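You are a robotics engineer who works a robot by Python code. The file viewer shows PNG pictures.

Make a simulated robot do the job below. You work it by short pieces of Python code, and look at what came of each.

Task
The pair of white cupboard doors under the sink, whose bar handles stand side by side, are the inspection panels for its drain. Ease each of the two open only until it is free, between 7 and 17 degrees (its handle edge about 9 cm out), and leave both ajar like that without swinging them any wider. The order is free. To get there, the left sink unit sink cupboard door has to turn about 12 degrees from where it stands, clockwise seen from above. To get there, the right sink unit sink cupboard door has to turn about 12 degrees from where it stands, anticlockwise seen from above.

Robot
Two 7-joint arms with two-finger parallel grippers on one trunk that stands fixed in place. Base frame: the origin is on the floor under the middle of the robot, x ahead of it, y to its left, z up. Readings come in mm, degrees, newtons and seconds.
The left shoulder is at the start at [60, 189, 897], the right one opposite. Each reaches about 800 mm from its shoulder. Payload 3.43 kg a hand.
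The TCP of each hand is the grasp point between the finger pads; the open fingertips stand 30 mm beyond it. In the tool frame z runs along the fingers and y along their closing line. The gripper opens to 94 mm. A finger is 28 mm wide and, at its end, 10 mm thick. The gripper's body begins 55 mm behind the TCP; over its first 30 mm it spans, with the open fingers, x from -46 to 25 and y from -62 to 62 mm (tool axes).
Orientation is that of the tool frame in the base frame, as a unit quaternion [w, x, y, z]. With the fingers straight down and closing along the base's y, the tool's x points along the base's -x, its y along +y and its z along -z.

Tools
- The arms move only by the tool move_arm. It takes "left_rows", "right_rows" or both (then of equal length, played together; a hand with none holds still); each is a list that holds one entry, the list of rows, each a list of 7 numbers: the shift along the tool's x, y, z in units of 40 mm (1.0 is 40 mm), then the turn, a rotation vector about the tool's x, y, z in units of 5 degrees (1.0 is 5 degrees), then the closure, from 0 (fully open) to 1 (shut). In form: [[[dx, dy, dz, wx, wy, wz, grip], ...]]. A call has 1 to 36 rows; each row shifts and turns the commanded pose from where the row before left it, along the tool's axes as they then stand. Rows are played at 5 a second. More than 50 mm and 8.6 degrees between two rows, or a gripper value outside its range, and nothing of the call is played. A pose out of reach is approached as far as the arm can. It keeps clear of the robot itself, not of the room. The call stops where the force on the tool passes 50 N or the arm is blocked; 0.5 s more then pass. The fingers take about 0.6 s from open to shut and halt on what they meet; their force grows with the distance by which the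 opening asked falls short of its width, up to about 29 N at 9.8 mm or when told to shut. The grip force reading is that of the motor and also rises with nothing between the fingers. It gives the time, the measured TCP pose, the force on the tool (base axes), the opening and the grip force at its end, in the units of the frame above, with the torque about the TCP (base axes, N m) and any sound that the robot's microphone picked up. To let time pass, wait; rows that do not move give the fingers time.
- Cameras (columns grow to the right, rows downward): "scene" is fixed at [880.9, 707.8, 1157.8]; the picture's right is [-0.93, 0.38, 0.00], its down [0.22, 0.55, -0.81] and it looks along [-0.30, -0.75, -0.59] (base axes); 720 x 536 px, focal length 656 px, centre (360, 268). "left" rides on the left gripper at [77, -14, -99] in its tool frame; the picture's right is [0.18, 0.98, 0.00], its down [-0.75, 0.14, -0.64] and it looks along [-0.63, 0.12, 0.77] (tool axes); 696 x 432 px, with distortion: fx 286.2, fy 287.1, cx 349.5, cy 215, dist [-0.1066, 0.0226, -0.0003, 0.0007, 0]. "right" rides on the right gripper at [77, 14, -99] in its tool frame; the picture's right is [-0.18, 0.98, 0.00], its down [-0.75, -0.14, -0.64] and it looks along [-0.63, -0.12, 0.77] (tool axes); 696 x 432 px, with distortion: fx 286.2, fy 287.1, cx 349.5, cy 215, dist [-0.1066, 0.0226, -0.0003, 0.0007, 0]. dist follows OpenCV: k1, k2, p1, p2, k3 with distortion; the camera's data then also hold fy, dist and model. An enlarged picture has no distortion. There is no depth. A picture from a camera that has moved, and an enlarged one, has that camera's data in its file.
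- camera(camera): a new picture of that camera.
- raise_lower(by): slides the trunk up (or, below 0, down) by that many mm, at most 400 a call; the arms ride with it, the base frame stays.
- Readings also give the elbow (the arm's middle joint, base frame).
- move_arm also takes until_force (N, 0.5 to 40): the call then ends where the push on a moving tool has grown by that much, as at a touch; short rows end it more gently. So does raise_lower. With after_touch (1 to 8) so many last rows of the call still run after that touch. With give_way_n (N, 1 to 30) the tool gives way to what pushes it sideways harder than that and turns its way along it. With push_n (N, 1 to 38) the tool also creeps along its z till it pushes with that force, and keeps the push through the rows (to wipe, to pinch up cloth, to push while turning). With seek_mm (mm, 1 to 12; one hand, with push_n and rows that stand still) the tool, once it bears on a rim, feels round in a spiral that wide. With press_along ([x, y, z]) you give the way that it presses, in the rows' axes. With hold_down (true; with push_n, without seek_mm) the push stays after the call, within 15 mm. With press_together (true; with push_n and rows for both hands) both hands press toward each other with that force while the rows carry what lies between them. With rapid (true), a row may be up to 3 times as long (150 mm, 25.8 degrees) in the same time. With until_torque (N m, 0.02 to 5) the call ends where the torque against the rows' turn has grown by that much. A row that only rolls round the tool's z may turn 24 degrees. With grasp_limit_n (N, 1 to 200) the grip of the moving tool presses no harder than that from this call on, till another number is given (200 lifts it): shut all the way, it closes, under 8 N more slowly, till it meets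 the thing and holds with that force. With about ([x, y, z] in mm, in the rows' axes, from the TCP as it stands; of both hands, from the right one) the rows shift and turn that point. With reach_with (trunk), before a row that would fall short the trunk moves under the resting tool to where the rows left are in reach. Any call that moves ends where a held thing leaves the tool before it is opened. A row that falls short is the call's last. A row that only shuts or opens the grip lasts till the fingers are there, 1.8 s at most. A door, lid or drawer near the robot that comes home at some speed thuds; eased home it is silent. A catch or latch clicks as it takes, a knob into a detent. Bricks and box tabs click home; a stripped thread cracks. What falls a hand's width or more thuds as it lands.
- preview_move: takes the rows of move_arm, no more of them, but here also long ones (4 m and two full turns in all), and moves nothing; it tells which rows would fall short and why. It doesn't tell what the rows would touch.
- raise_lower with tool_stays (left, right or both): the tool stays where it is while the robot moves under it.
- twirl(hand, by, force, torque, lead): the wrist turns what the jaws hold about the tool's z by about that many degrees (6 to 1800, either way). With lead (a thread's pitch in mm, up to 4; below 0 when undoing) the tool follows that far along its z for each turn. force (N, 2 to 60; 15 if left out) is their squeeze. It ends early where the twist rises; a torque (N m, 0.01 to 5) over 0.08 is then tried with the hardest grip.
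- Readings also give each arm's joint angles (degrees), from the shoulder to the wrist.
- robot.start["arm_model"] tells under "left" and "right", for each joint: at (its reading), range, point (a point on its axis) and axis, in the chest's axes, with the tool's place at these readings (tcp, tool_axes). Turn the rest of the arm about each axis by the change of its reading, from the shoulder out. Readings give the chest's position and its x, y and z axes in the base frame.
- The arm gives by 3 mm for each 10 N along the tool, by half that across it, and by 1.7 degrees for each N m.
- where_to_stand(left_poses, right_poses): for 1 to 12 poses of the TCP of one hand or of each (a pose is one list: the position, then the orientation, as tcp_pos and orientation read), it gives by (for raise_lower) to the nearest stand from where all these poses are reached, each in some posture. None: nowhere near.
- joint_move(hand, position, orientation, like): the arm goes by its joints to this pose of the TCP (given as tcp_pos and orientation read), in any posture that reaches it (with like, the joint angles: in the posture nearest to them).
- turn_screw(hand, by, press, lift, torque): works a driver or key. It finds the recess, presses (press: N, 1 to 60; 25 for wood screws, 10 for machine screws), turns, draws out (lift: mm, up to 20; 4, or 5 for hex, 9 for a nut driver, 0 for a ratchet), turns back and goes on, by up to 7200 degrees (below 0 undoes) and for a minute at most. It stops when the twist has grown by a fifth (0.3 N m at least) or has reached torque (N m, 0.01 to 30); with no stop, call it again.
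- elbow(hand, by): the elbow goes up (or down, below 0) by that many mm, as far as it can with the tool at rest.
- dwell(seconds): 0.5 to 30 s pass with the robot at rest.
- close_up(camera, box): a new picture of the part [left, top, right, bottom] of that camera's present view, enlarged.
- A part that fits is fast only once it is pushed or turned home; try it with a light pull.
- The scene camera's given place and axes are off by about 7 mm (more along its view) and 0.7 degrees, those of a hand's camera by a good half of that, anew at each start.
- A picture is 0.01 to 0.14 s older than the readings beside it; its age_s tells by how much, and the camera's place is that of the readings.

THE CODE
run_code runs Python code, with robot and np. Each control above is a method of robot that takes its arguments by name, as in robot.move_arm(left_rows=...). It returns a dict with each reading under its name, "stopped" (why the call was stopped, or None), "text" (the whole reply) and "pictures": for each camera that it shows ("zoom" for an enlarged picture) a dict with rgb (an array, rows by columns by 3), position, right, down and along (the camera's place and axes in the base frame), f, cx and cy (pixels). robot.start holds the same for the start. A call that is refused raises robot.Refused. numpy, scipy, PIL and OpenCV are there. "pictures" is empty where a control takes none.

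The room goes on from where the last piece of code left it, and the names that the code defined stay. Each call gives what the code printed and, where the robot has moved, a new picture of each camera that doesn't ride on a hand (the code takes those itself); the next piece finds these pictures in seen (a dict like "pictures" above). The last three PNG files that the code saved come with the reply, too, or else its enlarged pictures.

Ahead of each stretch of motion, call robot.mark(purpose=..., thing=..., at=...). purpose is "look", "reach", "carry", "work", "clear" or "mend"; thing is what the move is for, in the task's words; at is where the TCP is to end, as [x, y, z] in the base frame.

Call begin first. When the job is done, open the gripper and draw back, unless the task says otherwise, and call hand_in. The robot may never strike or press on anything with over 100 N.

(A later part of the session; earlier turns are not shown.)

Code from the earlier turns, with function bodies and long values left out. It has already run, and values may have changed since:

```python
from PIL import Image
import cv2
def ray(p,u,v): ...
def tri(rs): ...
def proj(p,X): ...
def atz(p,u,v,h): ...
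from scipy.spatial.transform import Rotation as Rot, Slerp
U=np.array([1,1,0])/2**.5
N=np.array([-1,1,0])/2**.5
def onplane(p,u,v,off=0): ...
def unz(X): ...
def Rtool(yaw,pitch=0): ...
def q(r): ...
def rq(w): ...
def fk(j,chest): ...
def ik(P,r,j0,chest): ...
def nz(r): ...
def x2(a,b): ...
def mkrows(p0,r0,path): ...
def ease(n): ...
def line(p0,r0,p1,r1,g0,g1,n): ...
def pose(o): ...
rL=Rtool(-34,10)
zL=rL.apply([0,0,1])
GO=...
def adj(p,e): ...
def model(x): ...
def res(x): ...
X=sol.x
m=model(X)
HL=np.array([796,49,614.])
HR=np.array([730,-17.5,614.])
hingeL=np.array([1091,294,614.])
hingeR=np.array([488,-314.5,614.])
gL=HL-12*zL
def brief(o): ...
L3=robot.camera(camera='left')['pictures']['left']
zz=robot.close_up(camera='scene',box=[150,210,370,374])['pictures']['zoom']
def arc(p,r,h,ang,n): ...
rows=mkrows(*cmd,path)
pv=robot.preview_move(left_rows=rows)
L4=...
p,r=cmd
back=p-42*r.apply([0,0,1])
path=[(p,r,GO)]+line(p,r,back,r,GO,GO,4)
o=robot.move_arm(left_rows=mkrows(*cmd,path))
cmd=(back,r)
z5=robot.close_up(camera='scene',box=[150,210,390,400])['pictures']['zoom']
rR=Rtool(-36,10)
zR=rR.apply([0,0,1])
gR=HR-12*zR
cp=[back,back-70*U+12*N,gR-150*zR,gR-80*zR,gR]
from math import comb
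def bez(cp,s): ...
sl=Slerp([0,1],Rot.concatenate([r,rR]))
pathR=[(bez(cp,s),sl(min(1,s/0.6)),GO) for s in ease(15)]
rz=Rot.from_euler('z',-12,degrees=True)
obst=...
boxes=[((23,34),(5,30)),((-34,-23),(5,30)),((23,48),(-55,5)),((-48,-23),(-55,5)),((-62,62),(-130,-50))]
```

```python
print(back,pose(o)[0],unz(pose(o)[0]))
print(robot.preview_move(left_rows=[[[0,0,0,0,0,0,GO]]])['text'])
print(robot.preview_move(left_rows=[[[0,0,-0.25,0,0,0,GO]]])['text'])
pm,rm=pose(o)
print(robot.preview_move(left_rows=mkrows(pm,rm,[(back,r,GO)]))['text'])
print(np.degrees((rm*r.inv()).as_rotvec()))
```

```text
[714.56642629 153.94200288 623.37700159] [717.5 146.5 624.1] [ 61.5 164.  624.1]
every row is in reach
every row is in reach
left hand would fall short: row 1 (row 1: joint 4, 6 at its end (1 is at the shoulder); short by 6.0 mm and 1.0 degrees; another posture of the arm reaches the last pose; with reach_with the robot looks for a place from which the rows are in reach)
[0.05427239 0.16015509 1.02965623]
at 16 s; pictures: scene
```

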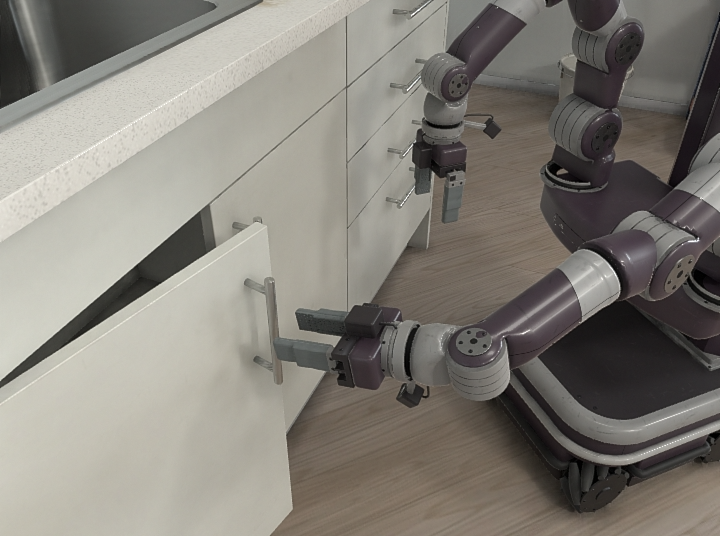

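```python
cmd=(pm,rm);G2=0.62
cp=[pm,pm-65*U+25*N,gR-150*zR-5*U,gR-80*zR,gR]
sl=Slerp([0,1],Rot.concatenate([rm,rR]))
pathR=[(bez(cp,s),sl(min(1,s/0.45)),GO if s<0.3 else G2) for s in ease(14)]
mins={k:1e9 for k in obst}
for p_,r_,g_ in pathR:
    h=47*(1-g_);boxes=[((h,h+11),(5,32)),((-h-11,-h),(5,32)),((h,h+25),(-55,5)),((-h-25,-h),(-55,5)),((-62,62),(-130,-50))]
    for k,v in obst.items():
        d=r_.inv().apply(np.r_[v[:2],p_[2]]-p_)
        mins[k]=min(mins[k],min(np.hypot(max(a[0]-d[1],0,d[1]-a[1]),max(b[0]-d[2],0,d[2]-b[1])) for a,b in boxes))
print(mins)
rows=mkrows(*cmd,pathR)
pv=robot.preview_move(left_rows=mkrows(*cmd,pathR+arc(gR,rR,hingeR,12,14)));print(pv['text'])
if 'every row is in reach' in pv['text'] and min(mins.values())>12:
    robot.mark(purpose='reach',thing='right sink cupboard door handle',at=[float(v) for v in gR])
    o=robot.move_arm(left_rows=rows);brief(o);cmd=(gR,rR);print(gR,q(rR))
    L6=robot.camera(camera='left')['pictures']['left'];im=L6['rgb'].copy()
    for h in range(560,700,20):
        u,v=proj(adj(L6,X[18:24]),[HR[0],HR[1],h]);cv2.circle(im,(int(round(u)),int(round(v))),2,(255,0,0),-1)
    Image.fromarray(im).save('left6.png')
    z6=robot.close_up(camera='scene',box=[150,210,390,400])['pictures']['zoom'];Image.fromarray(z6['rgb']).save('z6.png')
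```

```text
{'Lbar': np.float64(20.502110195437417), 'Ledge': np.float64(19.46385381641791), 'Ledge2': np.float64(14.062940640210826), 'Rbar': np.float64(17.84436193598499)}
every row is in reach
{'stopped': None, 't': 18.9, 'left_tcp_pos': [720.8, -10.6, 615.7], 'left_orientation': [0.611, 0.24, 0.728, -0.198], 'left_contact_force': [-0.7, 0.1, -0.3], 'left_wrist_torque': [0.0, 0.04, -0.04], 'left_opening': 35.9, 'left_finger_force': 0.1, 'left_joint angles': [-9.3, 33.3, 62.5, 18.1, 113.9, 29.2, -122.3]} ["left joints allow a turn about the tool's z of: [60.0, -320.0]"]
[720.4392855  -10.55373432 616.08377813] [0.611327344786169, 0.236720751370257, 0.7285515593999962, -0.1986322951667912]
at 19 s; pictures: scene, left6.png, z6.png
```

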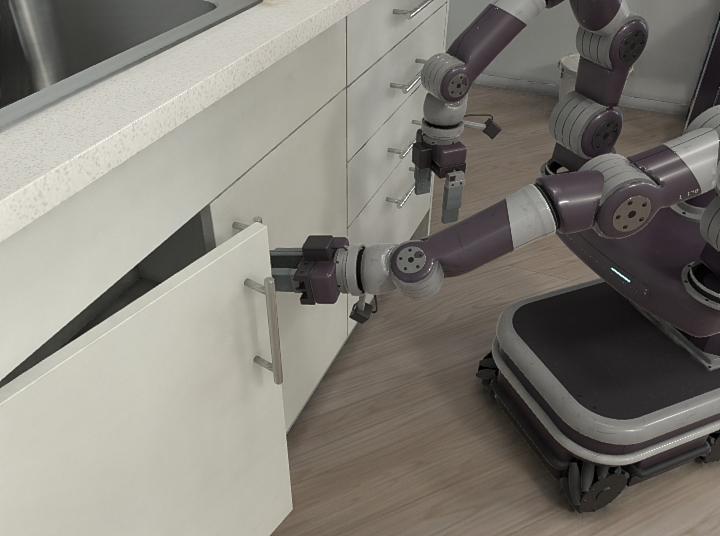

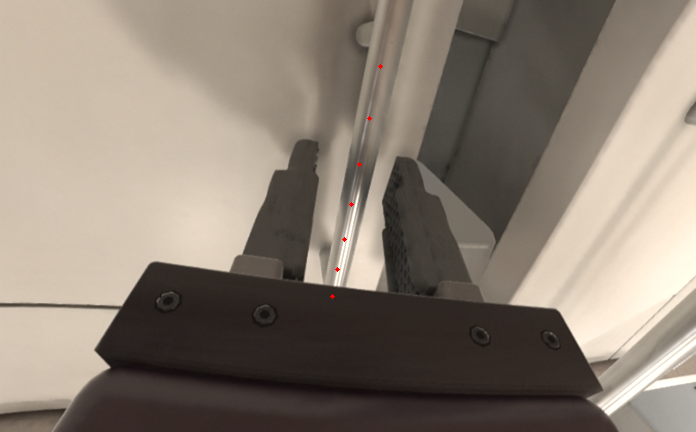

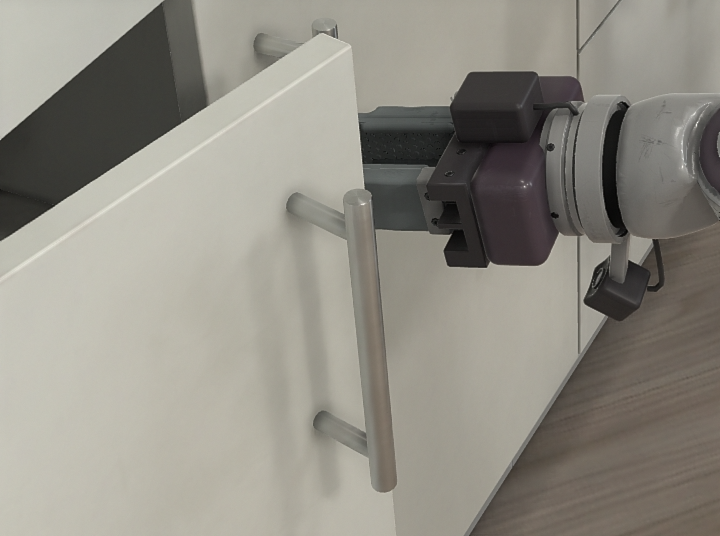

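```python
o=robot.move_arm(left_rows=[[[0,0,0,0,0,0,1.0]]]);brief(o)
if not o['stopped'] and 9<o['left_opening']<15 and np.linalg.norm(o['left_contact_force'])<15:
    path=arc(*cmd,hingeR,12,14)
    robot.mark(purpose='work',thing='right sink cupboard door',at=[float(v) for v in path[-1][0]])
    o=robot.move_arm(left_rows=mkrows(*cmd,path));brief(o);cmd=path[-1][:2];print(cmd[0])
    L7=robot.camera(camera='left')['pictures']['left'];Image.fromarray(L7['rgb']).save('left7.png')
    z7=robot.close_up(camera='scene',box=[150,210,390,400])['pictures']['zoom'];Image.fromarray(z7['rgb']).save('z7.png')
    for a in (10,12,14):
        rz=Rot.from_euler('z',a,degrees=True)
        print(a,[proj(adj(z7,X[12:18]),hingeR+rz.apply(m[k]-hingeR)).round(0) for k in ('Rt','Rb','gt')])
    p,r=cmd;end=p-120*r.apply([0,0,1])
    pathC=[(p,r,GO)]+[(a,b,GO if np.linalg.norm(a-p)<40 else 0.0) for a,b,_ in line(p,r,end,r,GO,GO,8)]
    print(robot.preview_move(left_rows=mkrows(*cmd,pathC))['text'],end,unz(end))
```

```text
{'stopped': None, 't': 19.5, 'left_tcp_pos': [719.7, -10.7, 614.7], 'left_orientation': [0.611, 0.239, 0.728, -0.199], 'left_contact_force': [1.0, 0.5, 0.4], 'left_wrist_torque': [-0.07, 0.09, 0.04], 'left_opening': 11.7, 'left_finger_force': 28.8, 'left_joint angles': [-9.2, 33.2, 62.7, 18.1, 114.0, 29.1, -122.2]} ["left joints allow a turn about the tool's z of: [60.0, -320.0]"]
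{'stopped': None, 't': 22.8, 'left_tcp_pos': [651.8, 31.5, 613.6], 'left_orientation': [0.63, 0.16, 0.748, -0.135], 'left_contact_force': [-2.7, -2.6, -0.8], 'left_wrist_torque': [-0.12, -0.24, -0.01], 'left_opening': 11.8, 'left_finger_force': 29.0, 'left_joint angles': [-10.4, 2.7, 92.2, 25.4, 145.3, 24.3, -150.2]} ["left joints allow a turn about the tool's z of: [20.0, -340.0]"]
[652.16594741  31.13115539 616.08377813]
10 [array([462.,  40.]), array([476., 316.]), array([345.,  15.])]
12 [array([491.,  42.]), array([501., 318.]), array([378.,  19.])]
14 [array([520.,  43.]), array([527., 319.]), array([412.,  22.])]
every row is in reach [544.20594948  79.19804333 636.92155945] [-108.6  239.   636.9]
at 23 s; pictures: scene, left7.png, z7.png
```

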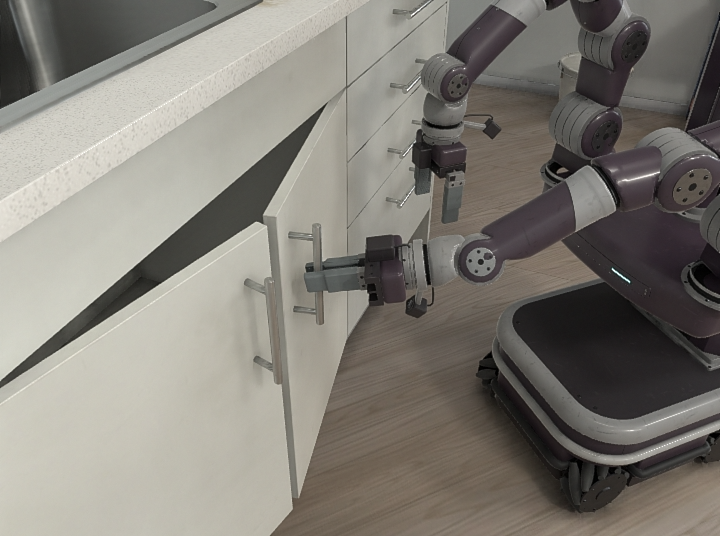

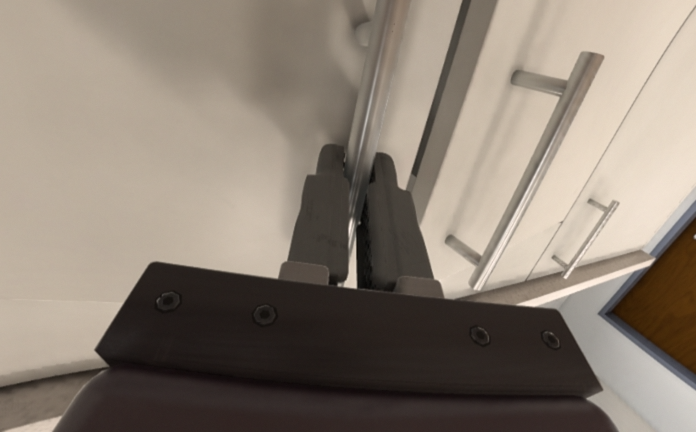

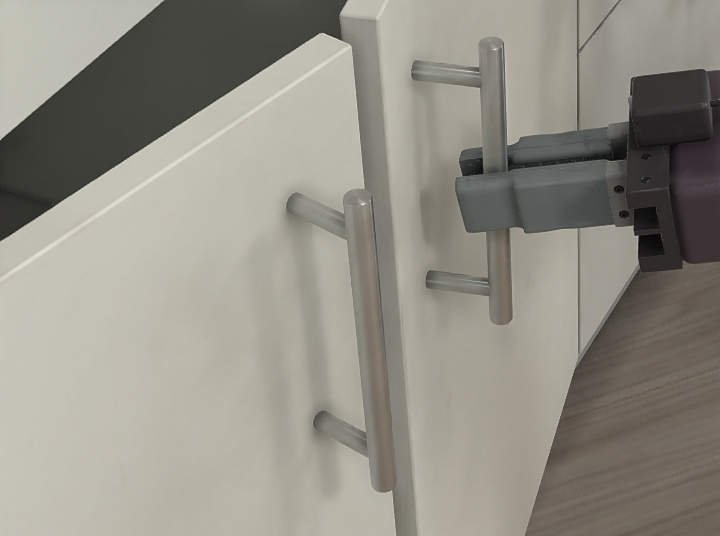

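```python
robot.mark(purpose='clear',thing='right sink cupboard door handle',at=[float(v) for v in end])
pathC=[(p,r,GO)]+[(a,b,float(GO*np.clip((110-np.linalg.norm(a-p))/90,0,1))) for a,b,_ in line(p,r,end,r,GO,GO,8)]
o=robot.move_arm(left_rows=mkrows(*cmd,pathC));brief(o);cmd=(end,r)
z8=robot.close_up(camera='scene',box=[150,210,390,400])['pictures']['zoom'];Image.fromarray(z8['rgb']).save('z8.png')
L8=robot.camera(camera='left')['pictures']['left'];im=L8['rgb'].copy()
for k,h,a in (('Lt',hingeL,-12),('Lb',hingeL,-12),('Rt',hingeR,12),('Rb',hingeR,12)):
    u,v=proj(adj(L8,X[18:24]),h+Rot.from_euler('z',a,degrees=True).apply(m[k]-h));cv2.circle(im,(int(round(u)),int(round(v))),2,(255,0,0),-1)
Image.fromarray(im).save('left8.png')
for n,(u,v) in dict(L=(358,195),R=(491,42)).items():
    t=z7['rgb'][v-20:v+50,u-80:u+22];s=cv2.matchTemplate(z8['rgb'],t,cv2.TM_CCOEFF_NORMED);_,mx,_,loc=cv2.minMaxLoc(s);print(n,'shift px',loc[0]-(u-80),loc[1]-(v-20),round(mx,3))
```

```text
{'stopped': None, 't': 25.3, 'left_tcp_pos': [544.6, 78.6, 636.5], 'left_orientation': [0.629, 0.159, 0.749, -0.133], 'left_contact_force': [0.4, 0.1, 0.1], 'left_wrist_torque': [-0.02, 0.01, -0.03], 'left_opening': 93.7, 'left_finger_force': 0.0, 'left_joint angles': [-5.4, -18.9, 76.1, 83.1, 152.7, 43.2, -162.8]} ["left joints allow a turn about the tool's z of: [10.0, -340.0]"]
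L shift px 0 0 0.998
R shift px 0 0 0.985
at 25 s; pictures: scene, z8.png, left8.png
```

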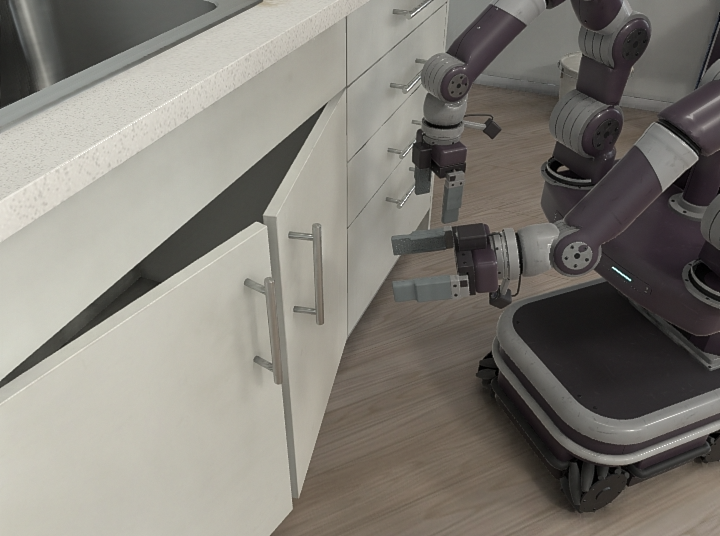

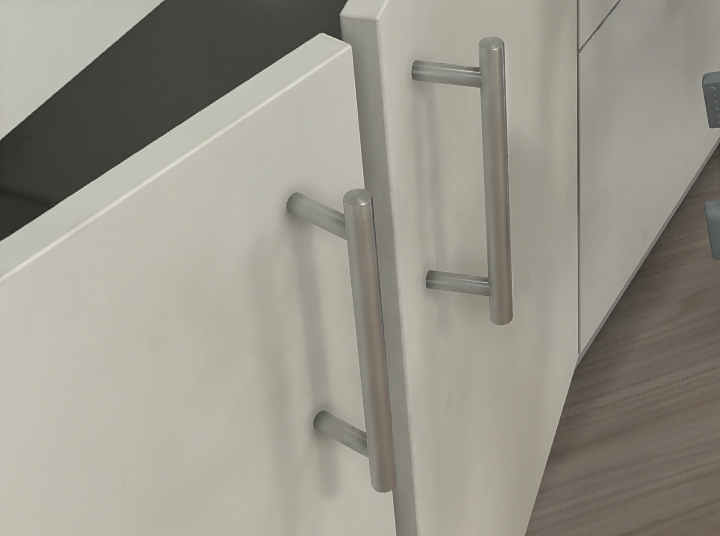

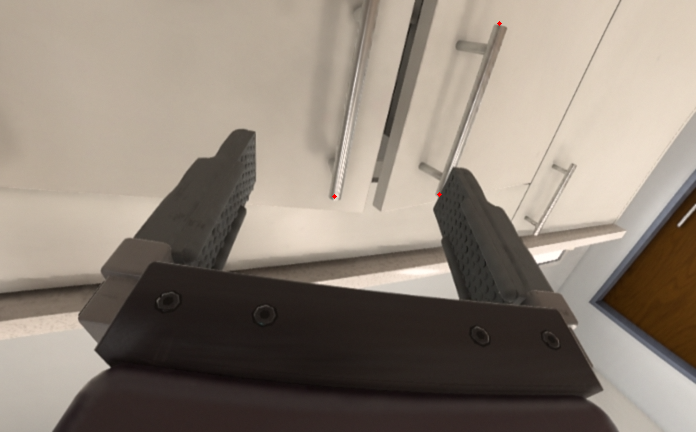

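Request:
hand_in()

```text
Handed in.
```

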